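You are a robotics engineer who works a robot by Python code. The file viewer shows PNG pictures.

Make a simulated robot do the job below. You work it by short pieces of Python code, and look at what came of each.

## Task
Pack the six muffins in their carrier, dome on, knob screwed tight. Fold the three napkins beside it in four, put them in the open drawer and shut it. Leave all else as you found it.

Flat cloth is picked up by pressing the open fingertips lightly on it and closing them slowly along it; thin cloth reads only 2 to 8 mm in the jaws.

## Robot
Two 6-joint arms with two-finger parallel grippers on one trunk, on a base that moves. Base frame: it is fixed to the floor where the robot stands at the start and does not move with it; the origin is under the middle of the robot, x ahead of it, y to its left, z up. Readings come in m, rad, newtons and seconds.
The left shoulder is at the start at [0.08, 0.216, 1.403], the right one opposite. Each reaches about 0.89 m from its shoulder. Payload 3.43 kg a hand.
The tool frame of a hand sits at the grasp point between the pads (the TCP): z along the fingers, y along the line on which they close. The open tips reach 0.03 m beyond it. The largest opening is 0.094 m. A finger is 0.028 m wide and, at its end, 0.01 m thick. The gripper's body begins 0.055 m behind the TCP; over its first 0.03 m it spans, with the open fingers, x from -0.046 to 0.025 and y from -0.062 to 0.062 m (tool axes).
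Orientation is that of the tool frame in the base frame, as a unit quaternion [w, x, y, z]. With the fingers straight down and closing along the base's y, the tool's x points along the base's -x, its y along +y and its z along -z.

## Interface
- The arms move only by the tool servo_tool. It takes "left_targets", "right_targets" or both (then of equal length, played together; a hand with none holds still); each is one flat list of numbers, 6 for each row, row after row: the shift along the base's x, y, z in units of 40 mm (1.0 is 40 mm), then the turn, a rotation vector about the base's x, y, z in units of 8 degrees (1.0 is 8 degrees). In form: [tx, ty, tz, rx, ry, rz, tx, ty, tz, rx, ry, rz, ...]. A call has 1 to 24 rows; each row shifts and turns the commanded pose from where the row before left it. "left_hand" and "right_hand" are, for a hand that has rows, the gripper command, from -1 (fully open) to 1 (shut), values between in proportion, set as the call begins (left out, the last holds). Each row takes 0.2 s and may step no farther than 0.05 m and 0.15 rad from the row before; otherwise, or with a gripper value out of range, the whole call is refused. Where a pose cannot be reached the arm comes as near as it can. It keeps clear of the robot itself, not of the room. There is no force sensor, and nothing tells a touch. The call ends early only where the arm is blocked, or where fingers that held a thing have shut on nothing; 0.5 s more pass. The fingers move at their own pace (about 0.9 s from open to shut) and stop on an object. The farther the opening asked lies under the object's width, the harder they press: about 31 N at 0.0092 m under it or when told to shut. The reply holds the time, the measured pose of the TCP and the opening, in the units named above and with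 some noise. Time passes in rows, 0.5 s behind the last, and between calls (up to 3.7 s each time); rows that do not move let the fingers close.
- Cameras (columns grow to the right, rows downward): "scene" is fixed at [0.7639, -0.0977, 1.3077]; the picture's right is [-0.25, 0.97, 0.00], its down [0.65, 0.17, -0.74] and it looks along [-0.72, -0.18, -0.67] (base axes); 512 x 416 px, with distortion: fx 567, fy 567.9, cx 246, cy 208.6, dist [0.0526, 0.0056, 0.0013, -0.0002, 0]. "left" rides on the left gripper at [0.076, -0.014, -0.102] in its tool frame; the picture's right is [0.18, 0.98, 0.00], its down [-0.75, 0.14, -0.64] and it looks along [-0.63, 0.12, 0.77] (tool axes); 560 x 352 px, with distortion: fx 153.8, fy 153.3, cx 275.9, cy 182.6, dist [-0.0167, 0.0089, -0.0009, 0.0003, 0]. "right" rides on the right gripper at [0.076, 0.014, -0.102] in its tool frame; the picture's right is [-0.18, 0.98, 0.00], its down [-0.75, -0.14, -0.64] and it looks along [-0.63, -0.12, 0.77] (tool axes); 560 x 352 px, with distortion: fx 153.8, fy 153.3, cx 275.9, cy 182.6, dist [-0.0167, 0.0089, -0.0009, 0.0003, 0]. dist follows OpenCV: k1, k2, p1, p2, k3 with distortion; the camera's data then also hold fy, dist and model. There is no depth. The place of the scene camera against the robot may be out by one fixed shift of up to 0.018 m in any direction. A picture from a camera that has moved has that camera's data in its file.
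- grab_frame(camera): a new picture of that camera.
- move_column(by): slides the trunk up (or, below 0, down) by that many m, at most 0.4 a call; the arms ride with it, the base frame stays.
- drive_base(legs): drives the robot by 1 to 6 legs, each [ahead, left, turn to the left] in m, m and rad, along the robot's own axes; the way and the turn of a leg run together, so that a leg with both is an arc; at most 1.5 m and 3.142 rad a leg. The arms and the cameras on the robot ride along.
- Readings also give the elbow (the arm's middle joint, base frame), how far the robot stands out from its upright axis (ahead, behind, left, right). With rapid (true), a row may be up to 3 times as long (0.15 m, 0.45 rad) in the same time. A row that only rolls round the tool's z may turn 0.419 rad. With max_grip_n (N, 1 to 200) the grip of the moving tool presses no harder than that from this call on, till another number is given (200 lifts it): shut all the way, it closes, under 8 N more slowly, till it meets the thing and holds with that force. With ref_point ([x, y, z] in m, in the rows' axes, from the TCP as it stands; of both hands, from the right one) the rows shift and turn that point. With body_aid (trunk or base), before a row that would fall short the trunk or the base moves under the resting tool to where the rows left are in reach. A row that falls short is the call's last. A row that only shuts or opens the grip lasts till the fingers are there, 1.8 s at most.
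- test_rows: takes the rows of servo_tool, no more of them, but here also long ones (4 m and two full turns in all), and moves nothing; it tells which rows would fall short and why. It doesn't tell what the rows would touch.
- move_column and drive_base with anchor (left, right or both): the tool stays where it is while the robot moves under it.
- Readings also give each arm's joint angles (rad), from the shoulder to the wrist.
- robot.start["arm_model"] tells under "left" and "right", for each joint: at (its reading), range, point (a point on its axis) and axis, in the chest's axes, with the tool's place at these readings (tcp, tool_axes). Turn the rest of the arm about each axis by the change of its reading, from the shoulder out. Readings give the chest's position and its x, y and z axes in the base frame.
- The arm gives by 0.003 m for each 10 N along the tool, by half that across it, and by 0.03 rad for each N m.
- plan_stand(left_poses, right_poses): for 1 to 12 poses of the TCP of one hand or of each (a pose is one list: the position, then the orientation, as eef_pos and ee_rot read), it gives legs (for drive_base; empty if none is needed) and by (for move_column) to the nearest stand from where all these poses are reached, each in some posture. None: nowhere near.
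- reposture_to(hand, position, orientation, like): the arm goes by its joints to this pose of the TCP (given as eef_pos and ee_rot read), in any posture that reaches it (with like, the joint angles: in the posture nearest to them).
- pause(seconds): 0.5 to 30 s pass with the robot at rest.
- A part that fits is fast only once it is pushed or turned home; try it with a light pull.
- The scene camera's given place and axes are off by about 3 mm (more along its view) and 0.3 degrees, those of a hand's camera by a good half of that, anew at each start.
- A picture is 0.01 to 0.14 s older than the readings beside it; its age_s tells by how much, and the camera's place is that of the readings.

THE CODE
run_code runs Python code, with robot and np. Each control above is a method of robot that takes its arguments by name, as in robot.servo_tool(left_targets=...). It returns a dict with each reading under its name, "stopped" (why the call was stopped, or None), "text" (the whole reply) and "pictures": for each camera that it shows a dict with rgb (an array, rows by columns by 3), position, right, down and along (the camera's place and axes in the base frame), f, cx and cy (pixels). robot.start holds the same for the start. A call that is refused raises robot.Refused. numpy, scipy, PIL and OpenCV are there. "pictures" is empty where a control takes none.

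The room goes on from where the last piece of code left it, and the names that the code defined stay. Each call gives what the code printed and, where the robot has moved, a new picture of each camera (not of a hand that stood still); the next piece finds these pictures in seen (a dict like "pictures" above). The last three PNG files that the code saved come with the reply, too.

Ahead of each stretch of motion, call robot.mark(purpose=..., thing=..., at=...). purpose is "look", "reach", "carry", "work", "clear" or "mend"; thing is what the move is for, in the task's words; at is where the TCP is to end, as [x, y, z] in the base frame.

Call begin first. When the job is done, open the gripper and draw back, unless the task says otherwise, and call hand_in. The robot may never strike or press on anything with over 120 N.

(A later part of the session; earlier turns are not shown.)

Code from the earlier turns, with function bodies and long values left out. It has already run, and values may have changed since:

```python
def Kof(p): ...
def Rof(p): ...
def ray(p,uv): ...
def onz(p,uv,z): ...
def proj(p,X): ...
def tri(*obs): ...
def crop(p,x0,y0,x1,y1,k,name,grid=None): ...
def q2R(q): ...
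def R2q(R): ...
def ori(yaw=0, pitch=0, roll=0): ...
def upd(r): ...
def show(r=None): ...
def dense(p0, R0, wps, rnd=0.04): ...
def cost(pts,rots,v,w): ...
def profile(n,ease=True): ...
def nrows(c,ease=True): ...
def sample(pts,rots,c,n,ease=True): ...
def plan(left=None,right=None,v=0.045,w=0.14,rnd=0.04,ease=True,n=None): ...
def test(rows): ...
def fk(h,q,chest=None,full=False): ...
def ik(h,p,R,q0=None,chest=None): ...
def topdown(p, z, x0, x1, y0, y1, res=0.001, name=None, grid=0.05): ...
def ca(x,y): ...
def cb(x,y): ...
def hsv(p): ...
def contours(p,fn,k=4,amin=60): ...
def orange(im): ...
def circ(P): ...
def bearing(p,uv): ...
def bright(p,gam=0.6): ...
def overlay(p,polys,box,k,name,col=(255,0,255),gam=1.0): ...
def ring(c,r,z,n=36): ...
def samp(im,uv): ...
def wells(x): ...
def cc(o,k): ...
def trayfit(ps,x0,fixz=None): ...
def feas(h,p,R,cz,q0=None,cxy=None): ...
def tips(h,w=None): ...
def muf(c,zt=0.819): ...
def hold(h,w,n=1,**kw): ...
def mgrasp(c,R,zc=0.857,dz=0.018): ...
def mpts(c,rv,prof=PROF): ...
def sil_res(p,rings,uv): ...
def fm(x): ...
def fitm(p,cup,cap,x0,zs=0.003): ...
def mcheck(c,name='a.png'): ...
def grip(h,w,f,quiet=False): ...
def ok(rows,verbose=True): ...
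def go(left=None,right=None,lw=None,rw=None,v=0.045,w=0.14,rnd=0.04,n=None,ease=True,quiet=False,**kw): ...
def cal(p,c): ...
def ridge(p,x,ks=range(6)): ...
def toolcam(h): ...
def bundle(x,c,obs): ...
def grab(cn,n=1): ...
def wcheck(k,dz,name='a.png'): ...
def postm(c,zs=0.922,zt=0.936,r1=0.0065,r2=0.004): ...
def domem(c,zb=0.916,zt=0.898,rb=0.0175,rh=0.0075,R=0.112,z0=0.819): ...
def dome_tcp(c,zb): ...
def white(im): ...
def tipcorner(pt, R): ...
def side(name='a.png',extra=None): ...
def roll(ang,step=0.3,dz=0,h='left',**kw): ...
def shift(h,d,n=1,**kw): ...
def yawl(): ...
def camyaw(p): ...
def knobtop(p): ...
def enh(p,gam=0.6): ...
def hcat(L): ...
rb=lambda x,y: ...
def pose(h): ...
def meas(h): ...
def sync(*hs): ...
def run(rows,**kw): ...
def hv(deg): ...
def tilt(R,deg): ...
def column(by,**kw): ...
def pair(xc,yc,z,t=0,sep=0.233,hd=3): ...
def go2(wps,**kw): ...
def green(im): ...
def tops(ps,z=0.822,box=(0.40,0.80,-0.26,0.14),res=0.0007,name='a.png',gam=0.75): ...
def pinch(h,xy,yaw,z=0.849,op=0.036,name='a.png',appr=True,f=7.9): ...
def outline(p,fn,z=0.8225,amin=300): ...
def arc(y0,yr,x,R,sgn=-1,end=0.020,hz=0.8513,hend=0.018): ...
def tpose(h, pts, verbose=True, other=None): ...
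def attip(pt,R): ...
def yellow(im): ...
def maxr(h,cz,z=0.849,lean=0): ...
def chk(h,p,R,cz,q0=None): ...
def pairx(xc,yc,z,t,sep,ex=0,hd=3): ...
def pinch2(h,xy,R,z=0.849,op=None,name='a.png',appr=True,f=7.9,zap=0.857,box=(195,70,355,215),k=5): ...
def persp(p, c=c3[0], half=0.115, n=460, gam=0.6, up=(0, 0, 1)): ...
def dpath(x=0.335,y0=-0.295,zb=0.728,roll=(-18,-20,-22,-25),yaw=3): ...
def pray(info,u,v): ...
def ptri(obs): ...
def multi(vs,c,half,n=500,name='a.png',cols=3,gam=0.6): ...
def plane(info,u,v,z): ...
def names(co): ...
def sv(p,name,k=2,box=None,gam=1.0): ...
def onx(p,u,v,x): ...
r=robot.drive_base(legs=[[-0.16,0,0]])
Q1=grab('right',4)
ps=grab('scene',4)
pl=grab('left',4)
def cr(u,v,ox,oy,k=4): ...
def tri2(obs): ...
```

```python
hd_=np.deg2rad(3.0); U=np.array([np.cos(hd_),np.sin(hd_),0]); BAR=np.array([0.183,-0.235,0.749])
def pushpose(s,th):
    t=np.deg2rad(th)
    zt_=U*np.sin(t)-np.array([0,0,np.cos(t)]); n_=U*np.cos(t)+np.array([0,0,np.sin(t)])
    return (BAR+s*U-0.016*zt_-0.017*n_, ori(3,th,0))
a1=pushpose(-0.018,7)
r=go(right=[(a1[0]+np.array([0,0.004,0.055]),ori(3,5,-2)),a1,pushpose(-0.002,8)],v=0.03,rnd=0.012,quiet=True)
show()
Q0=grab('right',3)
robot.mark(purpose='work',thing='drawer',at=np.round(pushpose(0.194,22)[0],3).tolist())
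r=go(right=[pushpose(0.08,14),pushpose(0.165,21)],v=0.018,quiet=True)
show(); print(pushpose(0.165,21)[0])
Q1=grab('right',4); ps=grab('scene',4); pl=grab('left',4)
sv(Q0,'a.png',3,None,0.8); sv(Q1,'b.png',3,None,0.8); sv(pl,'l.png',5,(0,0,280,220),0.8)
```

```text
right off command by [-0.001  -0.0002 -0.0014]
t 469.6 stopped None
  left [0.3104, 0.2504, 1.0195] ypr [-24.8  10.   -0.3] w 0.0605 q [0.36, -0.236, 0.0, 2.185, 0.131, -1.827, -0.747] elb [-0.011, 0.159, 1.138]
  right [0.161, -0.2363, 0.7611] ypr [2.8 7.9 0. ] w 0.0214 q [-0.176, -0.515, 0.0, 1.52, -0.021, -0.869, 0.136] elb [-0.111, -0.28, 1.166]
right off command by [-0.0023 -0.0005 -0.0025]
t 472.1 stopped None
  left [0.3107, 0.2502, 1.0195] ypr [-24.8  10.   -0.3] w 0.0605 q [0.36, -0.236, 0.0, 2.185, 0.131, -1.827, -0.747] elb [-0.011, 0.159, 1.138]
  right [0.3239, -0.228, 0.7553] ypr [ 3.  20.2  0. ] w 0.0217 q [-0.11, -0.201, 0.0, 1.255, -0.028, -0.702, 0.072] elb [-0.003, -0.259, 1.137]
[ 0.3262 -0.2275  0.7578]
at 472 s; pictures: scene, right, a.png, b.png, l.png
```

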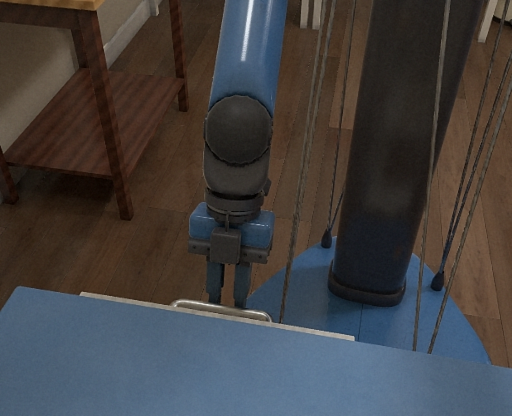

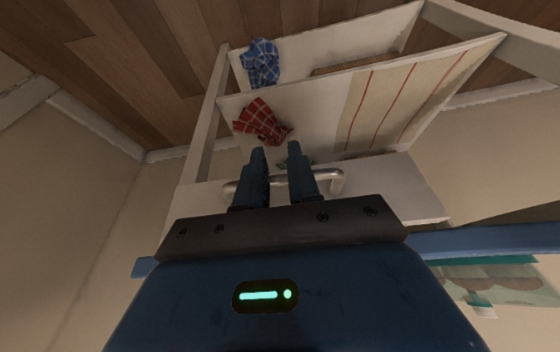

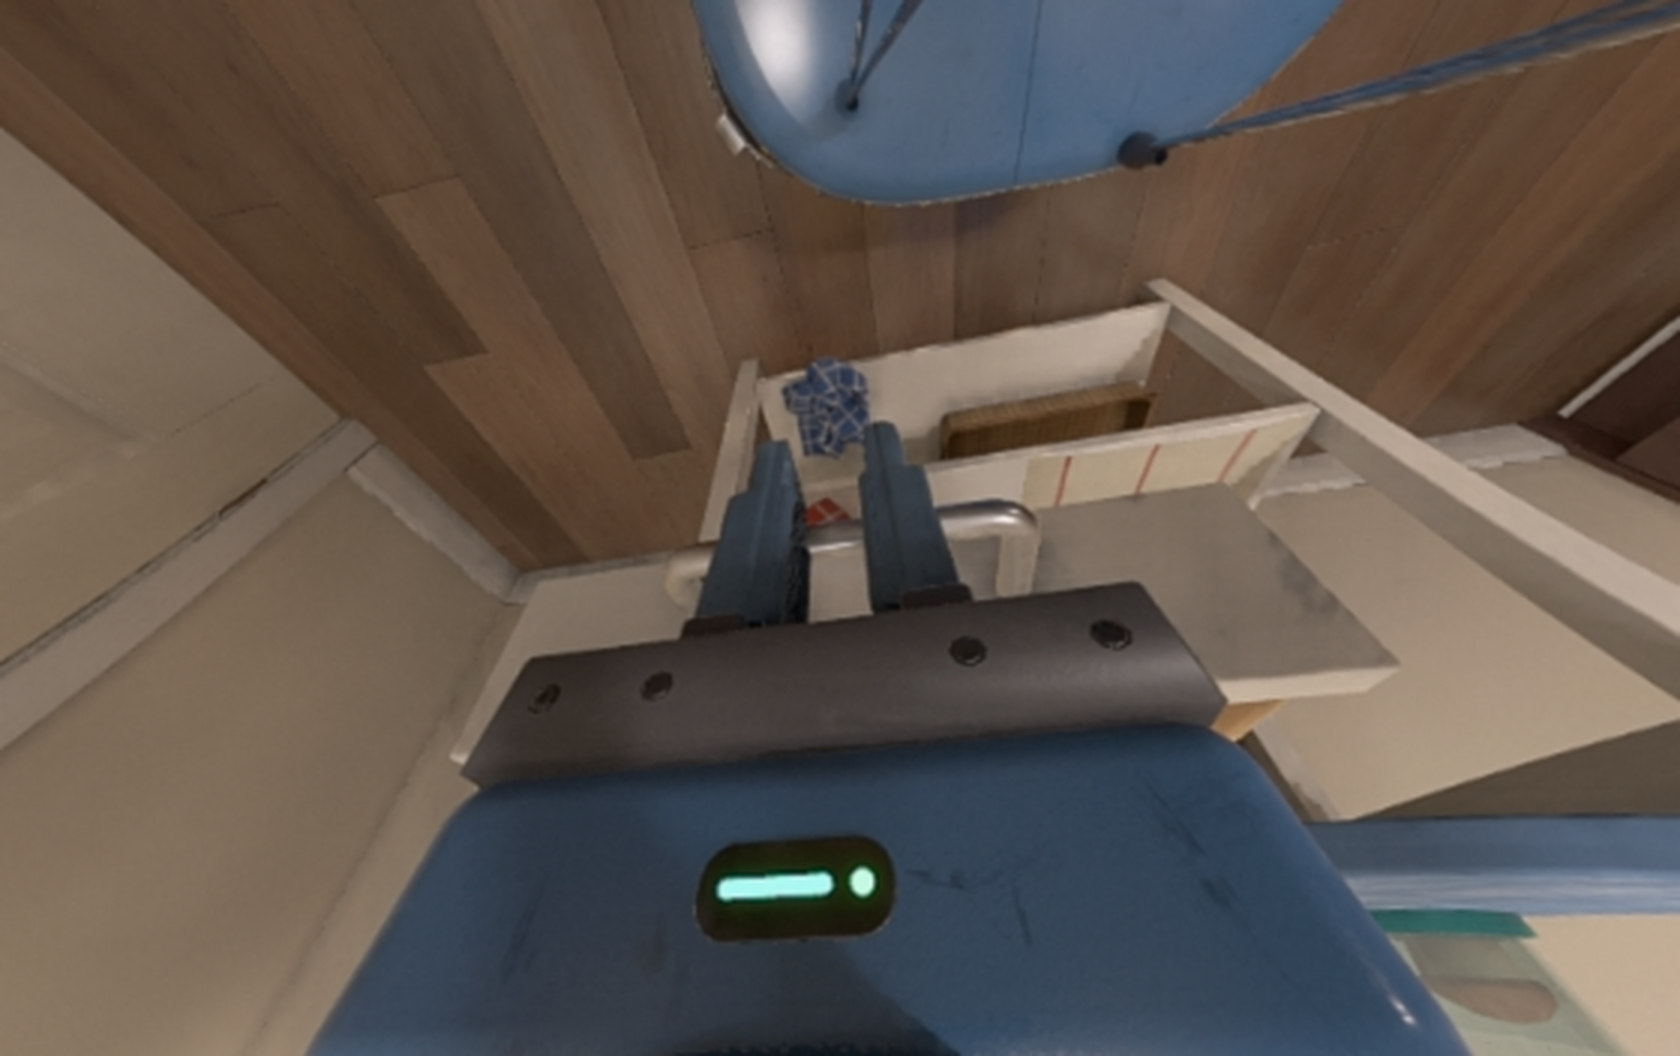

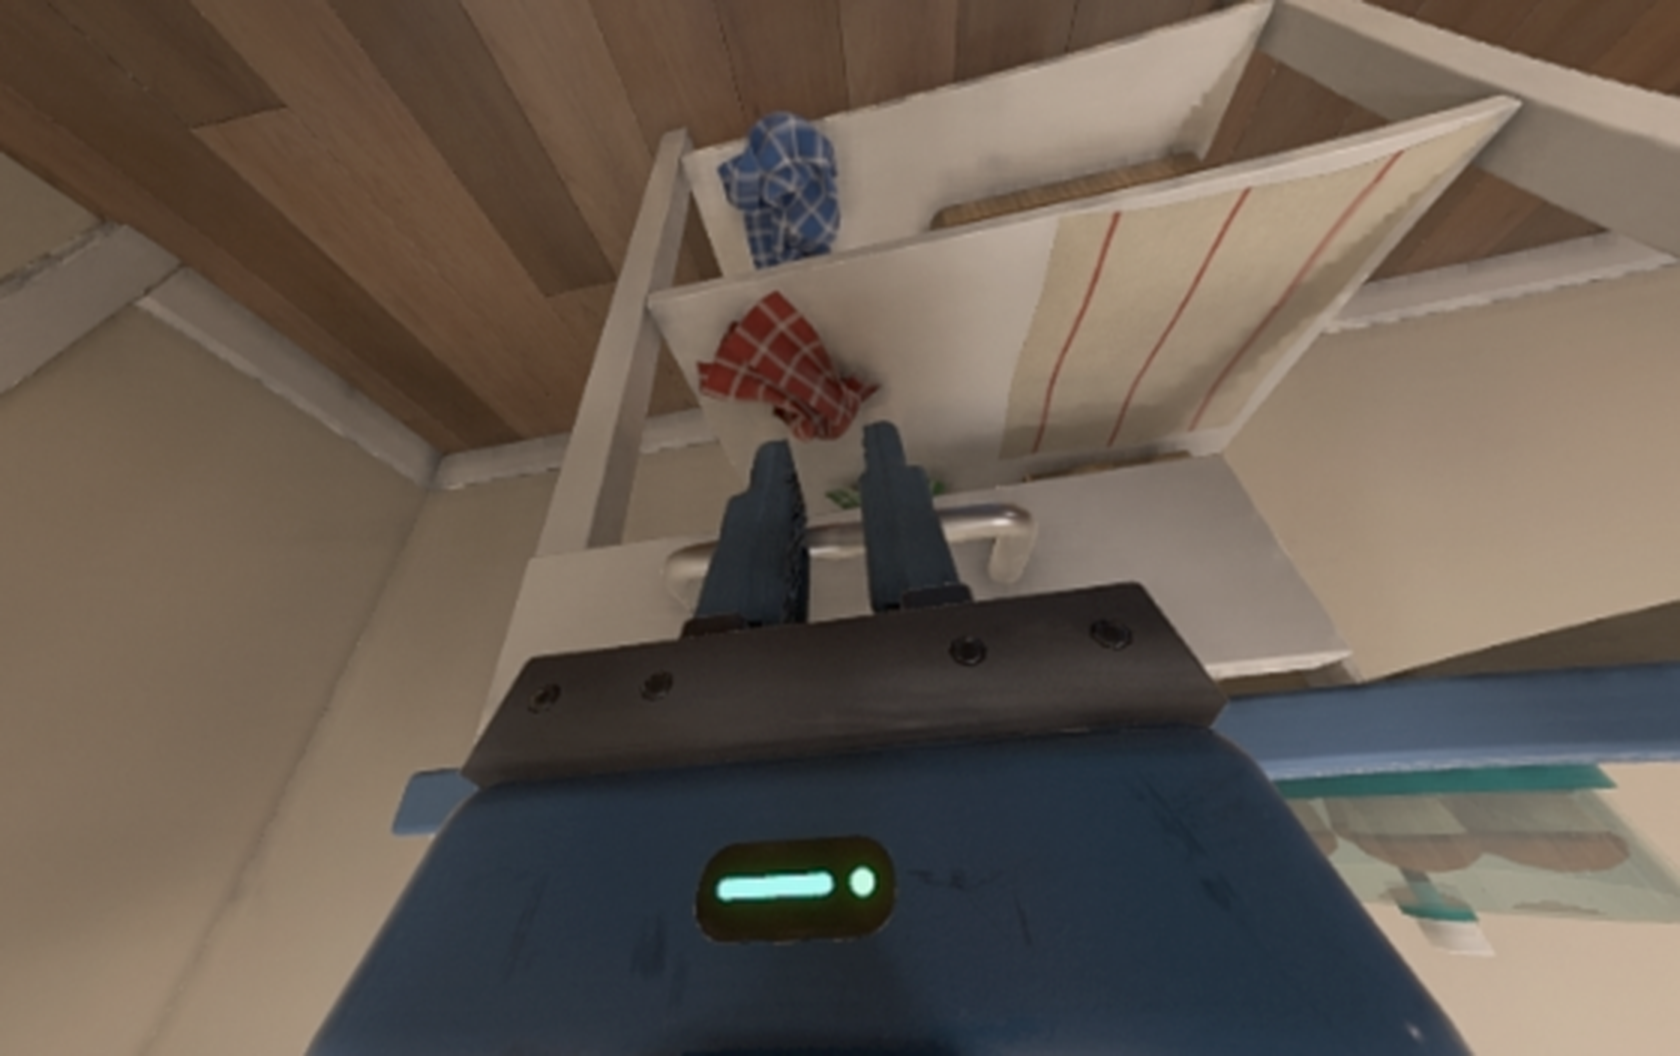

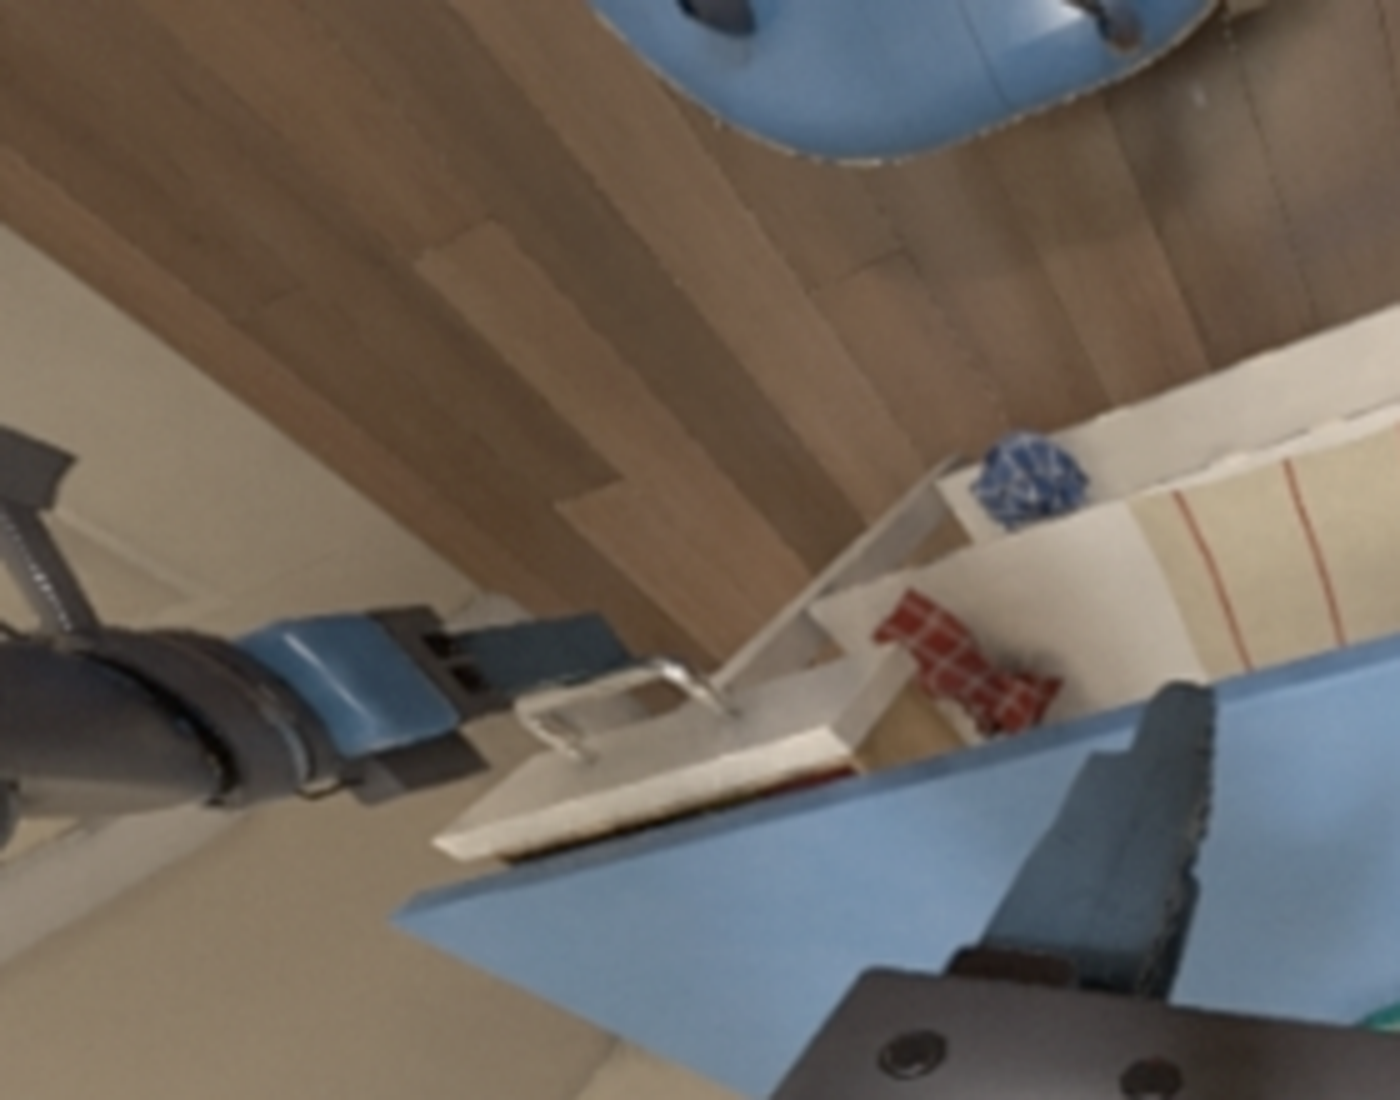

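```python
c3_=lambda u,v: cr(u,v,0,0,3)
c5_=lambda u,v: cr(u,v,0,0,5)
def sdist(X): return round(float((np.array(X)-np.array([0.2225,-0.235,0]))@U),4)
for nm_,obs in (('front top +y',[(Q1,c3_(1352,652)),(pl,c5_(830,729))]),('front bot +y',[(Q1,c3_(1221,455)),(pl,c5_(888,645))]),
                ('leg foot R',[(Q1,c3_(667,133)),(Q0,c3_(742,362))]),('leg foot R2',[(Q1,c3_(687,128)),(Q0,c3_(757,360)),(pl,c5_(958,455))]),
                ('shelf corner R',[(Q1,c3_(648,296)),(pl,c5_(808,603))])):
    X,e_=tri2(obs); print(nm_,X,e_,sdist(X))
print('table edge',sdist([0.427,-0.429,0]),sdist([0.386,0.327,0]))
for uv in ((667,133),(687,128)): 
    X=onz(Q1,c3_(*uv),0.0); print(np.round(X,3),sdist(X))
sv(pl,'l.png',14,(150,115,225,170),0.8); sv(Q1,'b.png',10,(385,140,495,250),0.8); sv(Q0,'a.png',10,(385,190,495,290),0.7)
```

```text
front top +y [ 0.3805 -0.0689  0.7903] [0.0003, 0.0003] 0.1665
front bot +y [ 0.3776 -0.0736  0.7101] [0.0009, 0.0009] 0.1633
leg foot R [ 0.4445 -0.423   0.0146] [0.0028, 0.0028] 0.2119
leg foot R2 [ 0.4408 -0.3927  0.0206] [0.0023, 0.0037, 0.0025] 0.2097
shelf corner R [ 0.4406 -0.3888  0.4067] [0.0002, 0.0002] 0.2098
table edge 0.1941 0.1927
[ 0.448 -0.424  0.   ] 0.2155
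[ 0.447 -0.395  0.   ] 0.216
at 472 s; pictures: l.png, b.png, a.png
```

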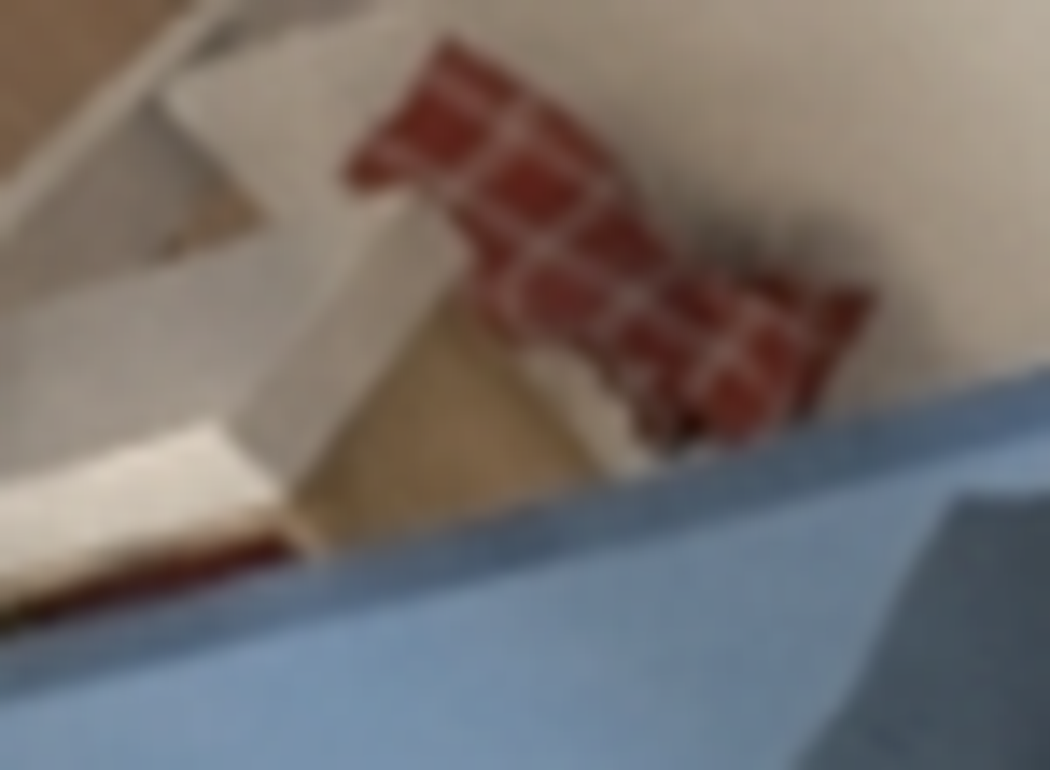

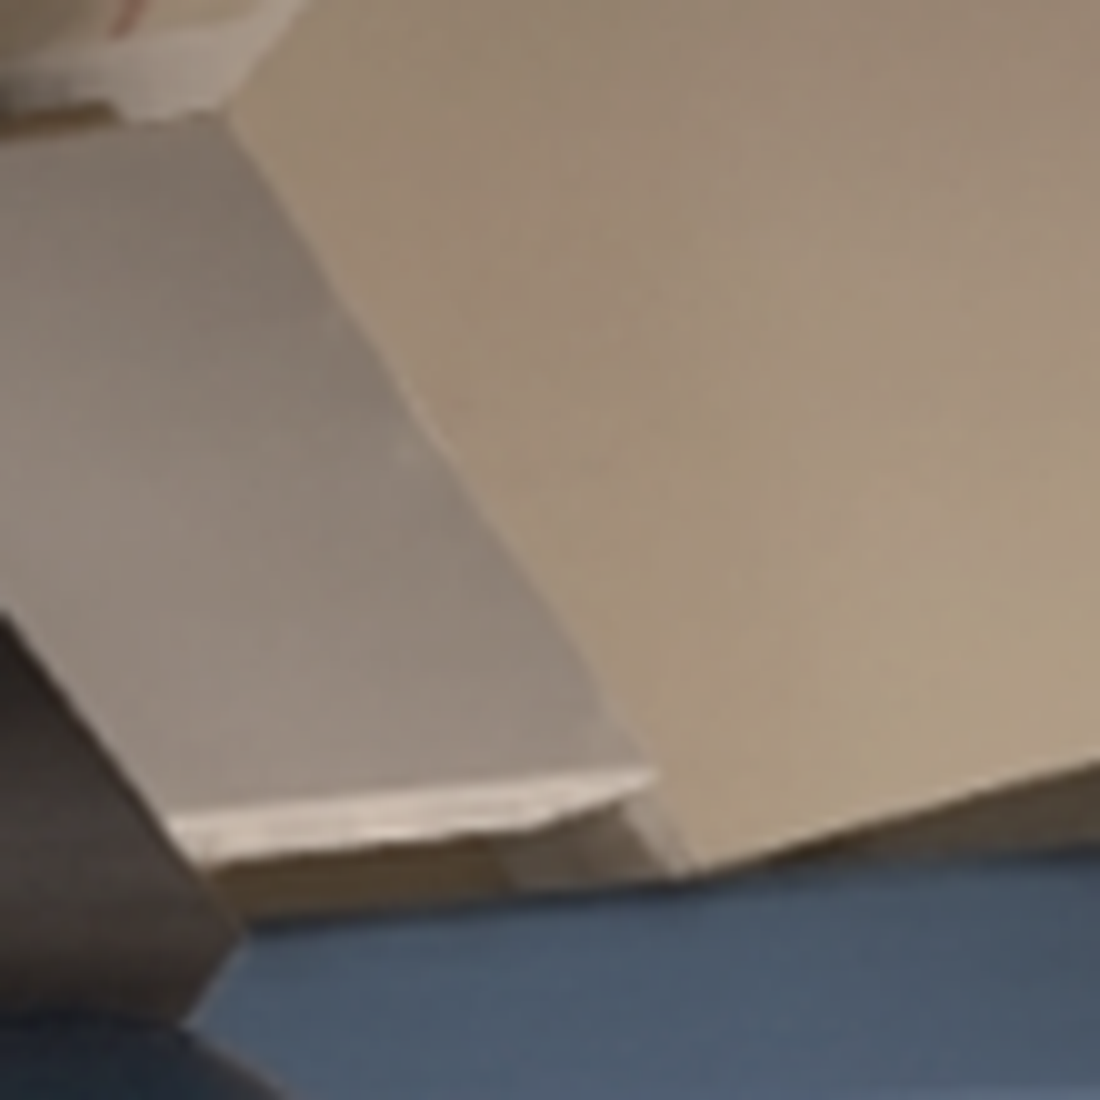

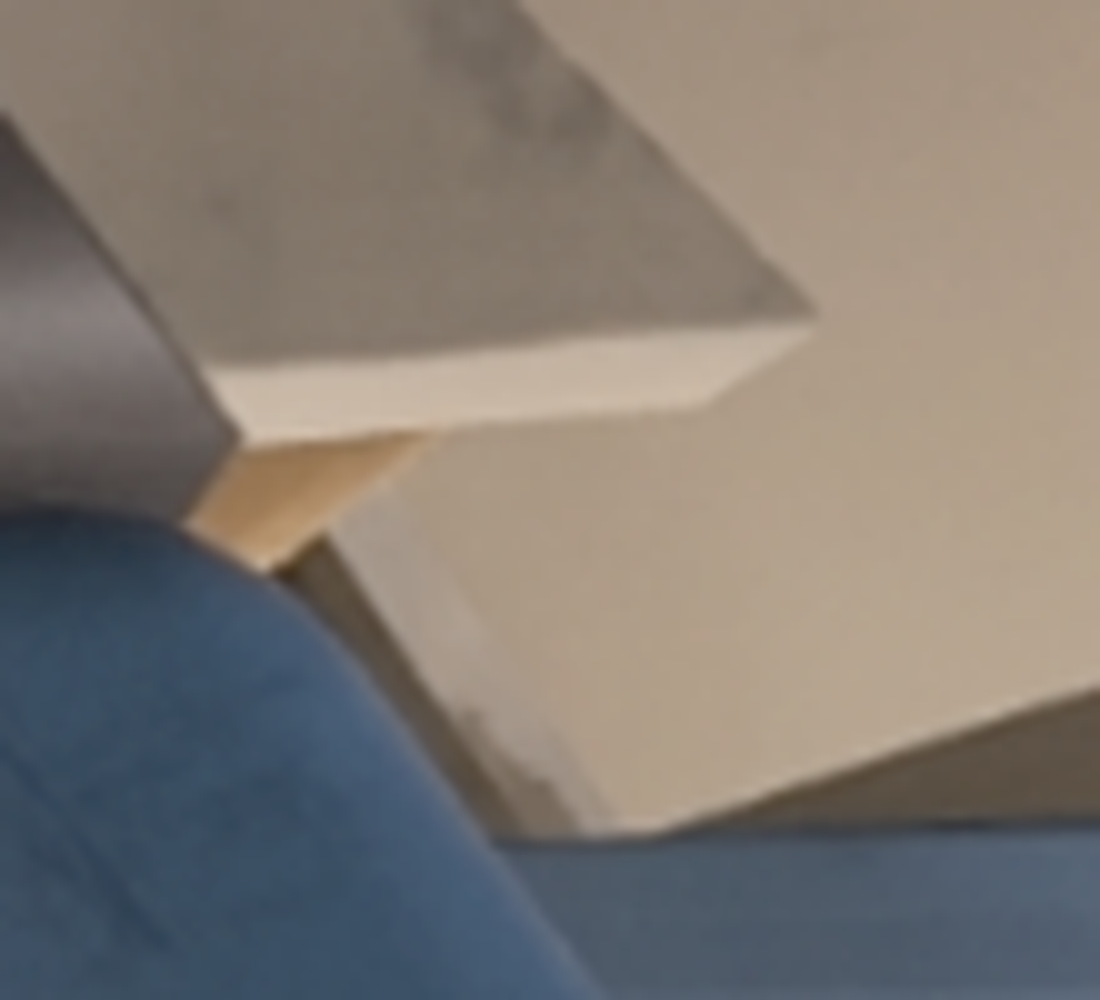

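```python
c14=lambda u,v: cr(u,v,150,115,14)
for z_ in (0.70,0.71):
    print([ (np.round(onz(pl,c14(u,v_),z_),3).tolist(),sdist(onz(pl,c14(u,v_),z_))) for u,v_ in ((520,350),(585,348),(410,190),(475,255))])
def lag(s,th):
    p_=np.array(r['right_eef_pos']); d=pushpose(s,th)[0]-p_
    return round(float(d@U),4),round(float(d[2]),4)
r=go(right=[pushpose(0.197,22)],v=0.008,quiet=True)
print(r['right_eef_pos'],lag(0.197,22),r['stopped']); show()
Q1=grab('right',4); pl=grab('left',4)
sv(Q1,'b.png',3,None,0.8); sv(pl,'l.png',9,(90,110,225,195),0.8)
```

```text
[([0.422, -0.081, 0.7], 0.2073), ([0.425, -0.066, 0.7], 0.2111), ([0.382, -0.077, 0.7], 0.1677), ([0.399, -0.074, 0.7], 0.1844)]
[([0.417, -0.072, 0.71], 0.2029), ([0.42, -0.058, 0.71], 0.2065), ([0.378, -0.068, 0.71], 0.1642), ([0.394, -0.066, 0.71], 0.1806)]
right off command by [-0.0028 -0.0007 -0.0027]
[0.3552, -0.2265, 0.7548] (0.0028, 0.0027) None
t 473.6 stopped None
  left [0.3108, 0.2502, 1.0195] ypr [-24.8  10.   -0.3] w 0.0605 q [0.36, -0.236, 0.0, 2.185, 0.131, -1.827, -0.747] elb [-0.011, 0.159, 1.138]
  right [0.3552, -0.2265, 0.7548] ypr [ 3.  21.2  0.3] w 0.0214 q [-0.101, -0.124, 0.0, 1.178, -0.019, -0.684, 0.058] elb [0.025, -0.256, 1.135]
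at 474 s; pictures: scene, right, b.png, l.png
```

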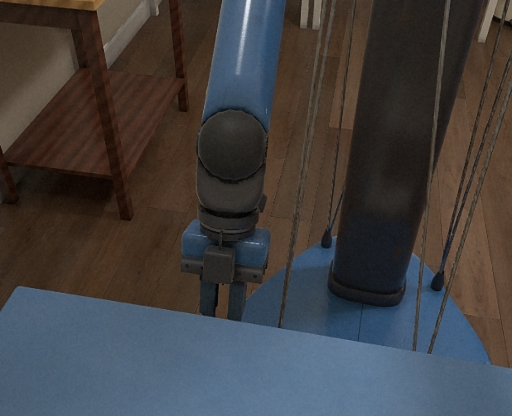

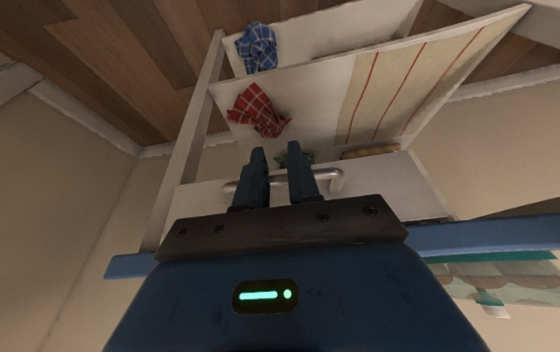

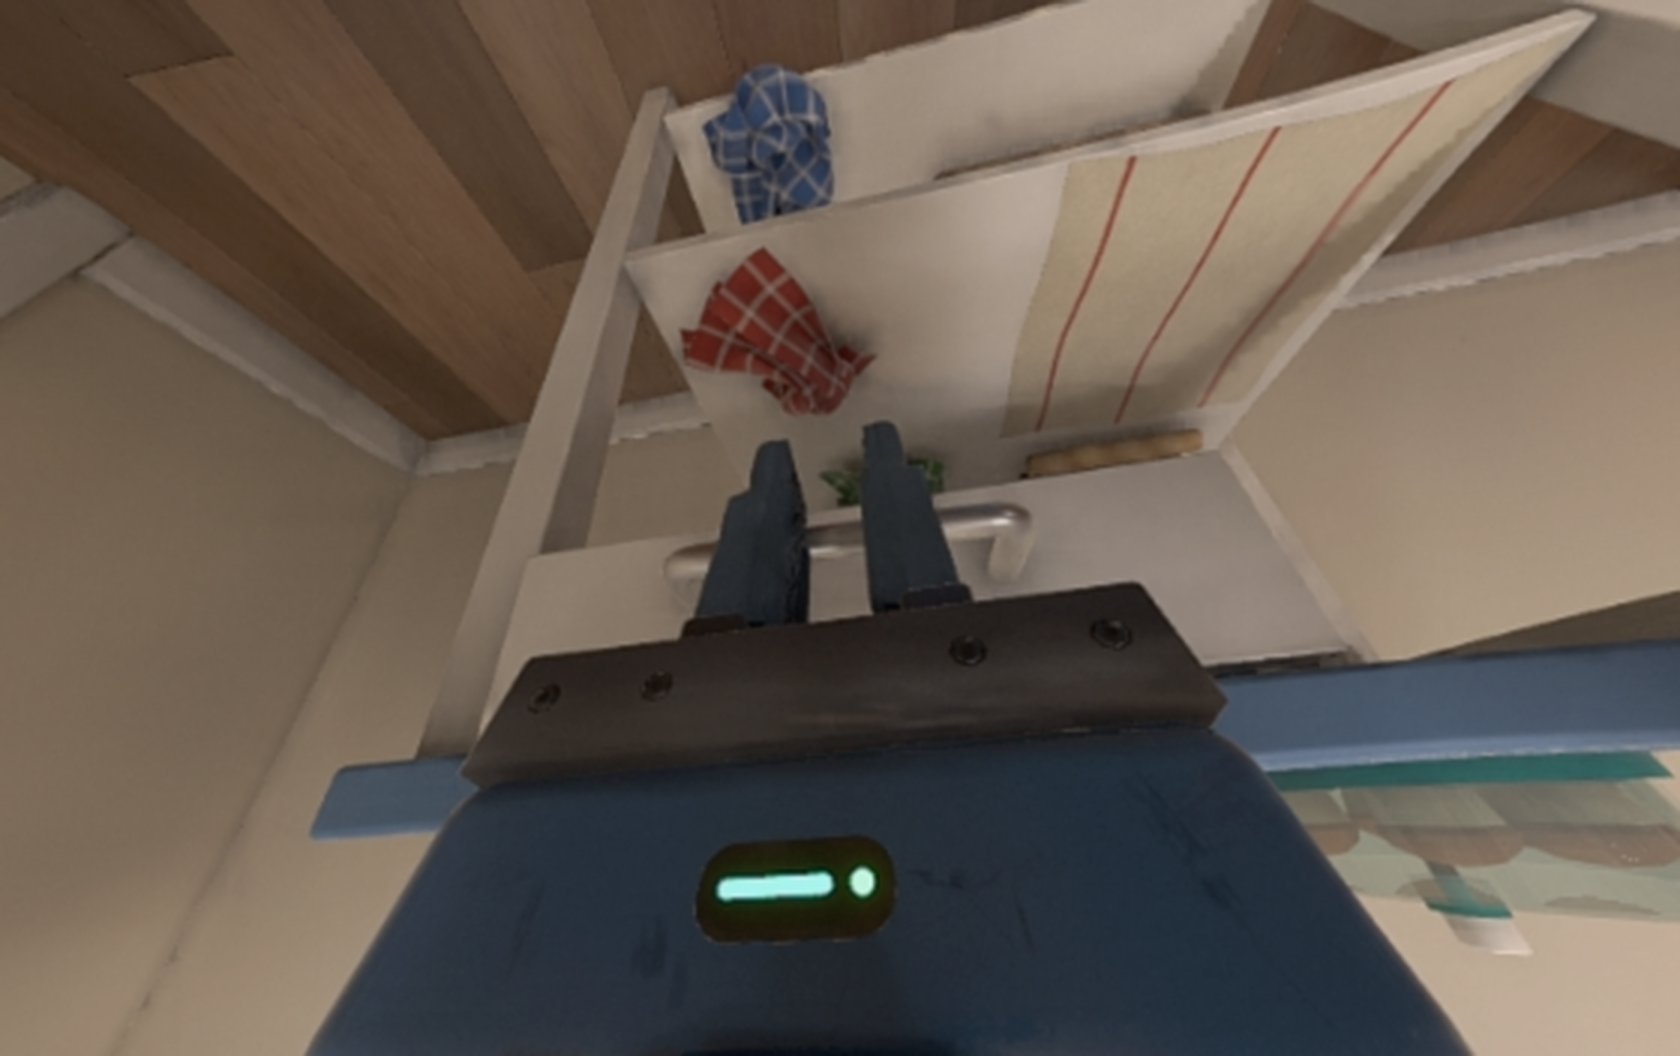

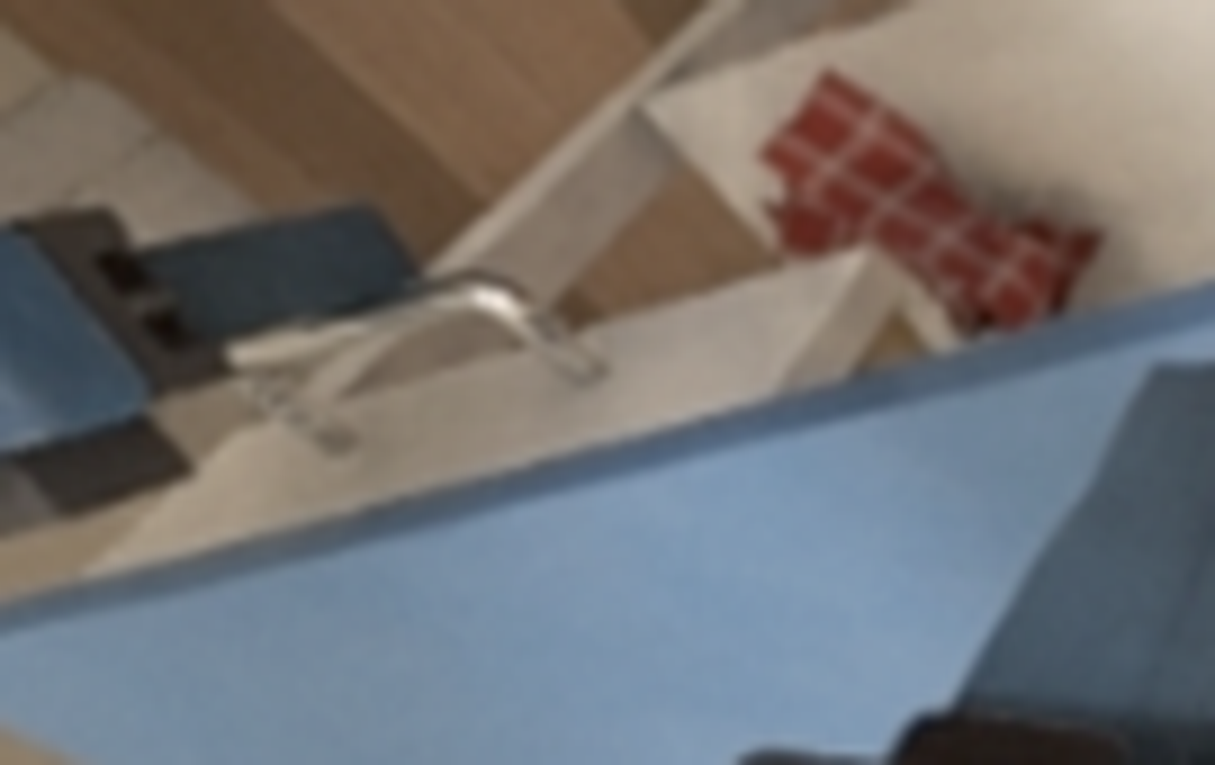

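```python
s_=0.197
for i in range(6):
    s_+=0.007 if i<2 else 0.005
    r=go(right=[pushpose(s_,22)],v=0.008,quiet=True)
    lg=lag(s_,22); print(round(s_,3),r['right_eef_pos'],lg,r['time_s'])
    if lg[0]>0.0048: break
show()
Q1=grab('right',4); pl=grab('left',4)
sv(Q1,'b.png',3,None,0.8); sv(pl,'l.png',9,(90,110,225,195),0.8)
```

```text
right off command by [-0.0017 -0.0007 -0.0027]
0.204 [0.3633, -0.2262, 0.7548] (0.0017, 0.0027) 474.3
right off command by [-0.0032 -0.0008 -0.0027]
0.211 [0.3688, -0.2259, 0.7548] (0.0032, 0.0027) 474.8
resync right [-0.0081 -0.0012 -0.0027]
0.216 [0.3689, -0.226, 0.7548] (0.0081, 0.0027) 475.4
t 475.4 stopped None
  left [0.3092, 0.2499, 1.0201] ypr [-24.8  10.2  -0.2] w 0.0605 q [0.36, -0.236, 0.0, 2.185, 0.131, -1.827, -0.747] elb [-0.011, 0.159, 1.139]
  right [0.3689, -0.226, 0.7548] ypr [ 3.1 20.9  0.2] w 0.0217 q [-0.098, -0.079, 0.0, 1.133, -0.014, -0.691, 0.047] elb [0.041, -0.254, 1.135]
at 475 s; pictures: scene, right, b.png, l.png
```

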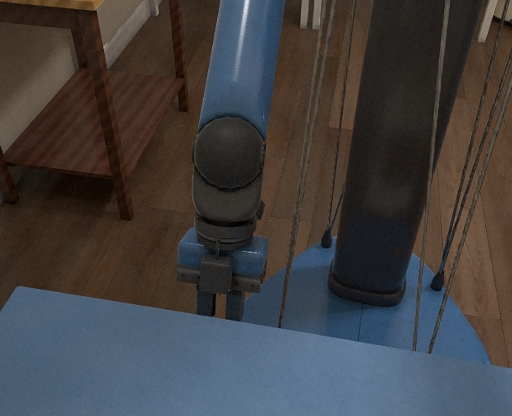

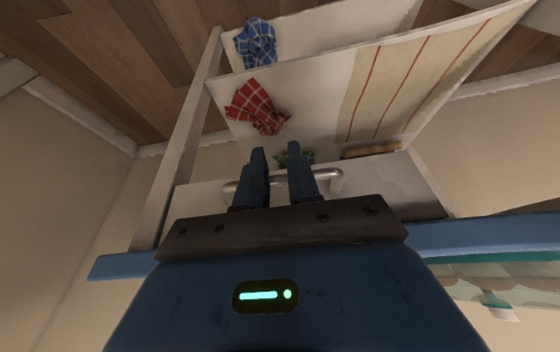

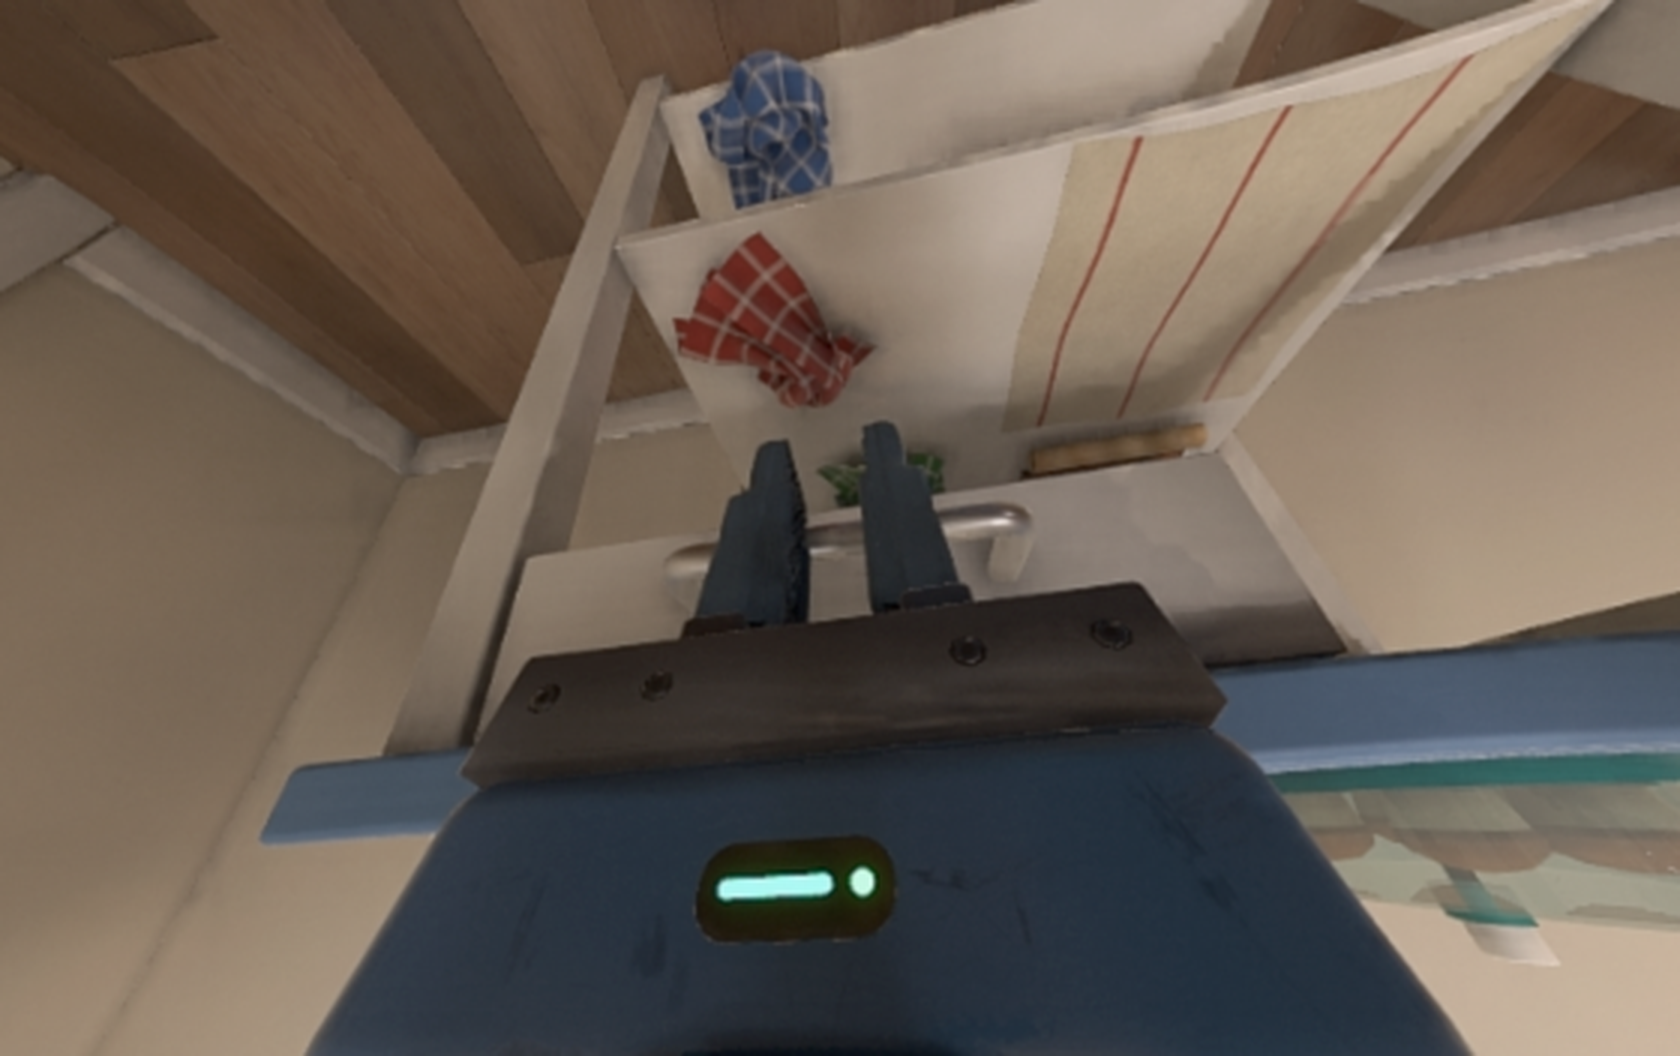

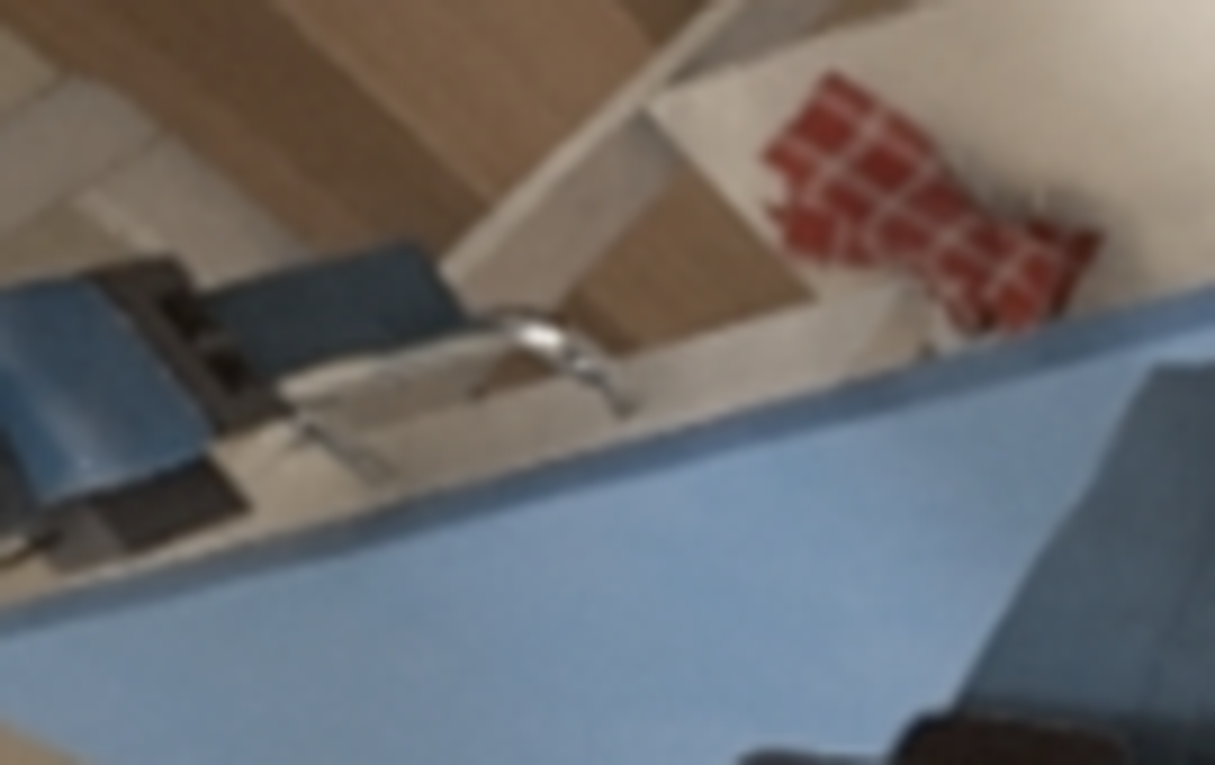

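```python
robot.mark(purpose='clear',thing='drawer',at=[0.265,-0.232,0.88])
r=go(right=[([0.315,-0.229,0.765],ori(3,19,0)),([0.265,-0.232,0.88],ori(3,10,0))],rw=0.09,v=0.03,rnd=0.025,quiet=True)
show()
Q1=grab('right',4); pl=grab('left',4)
sv(Q1,'b.png',3,None,0.8); sv(pl,'l.png',3,None,0.8)
```

```text
resync right [0.0096 0.0013 0.0029]
t 477.5 stopped None
  left [0.3111, 0.2504, 1.0193] ypr [-24.8  10.   -0.3] w 0.0605 q [0.36, -0.236, 0.0, 2.185, 0.131, -1.827, -0.747] elb [-0.011, 0.159, 1.139]
  right [0.2746, -0.2307, 0.8829] ypr [ 2.8 11.2 -0.4] w 0.0899 q [-0.122, -0.407, 0.0, 1.88, -0.021, -1.279, 0.073] elb [-0.075, -0.268, 1.152]
at 477 s; pictures: scene, right, b.png, l.png
```

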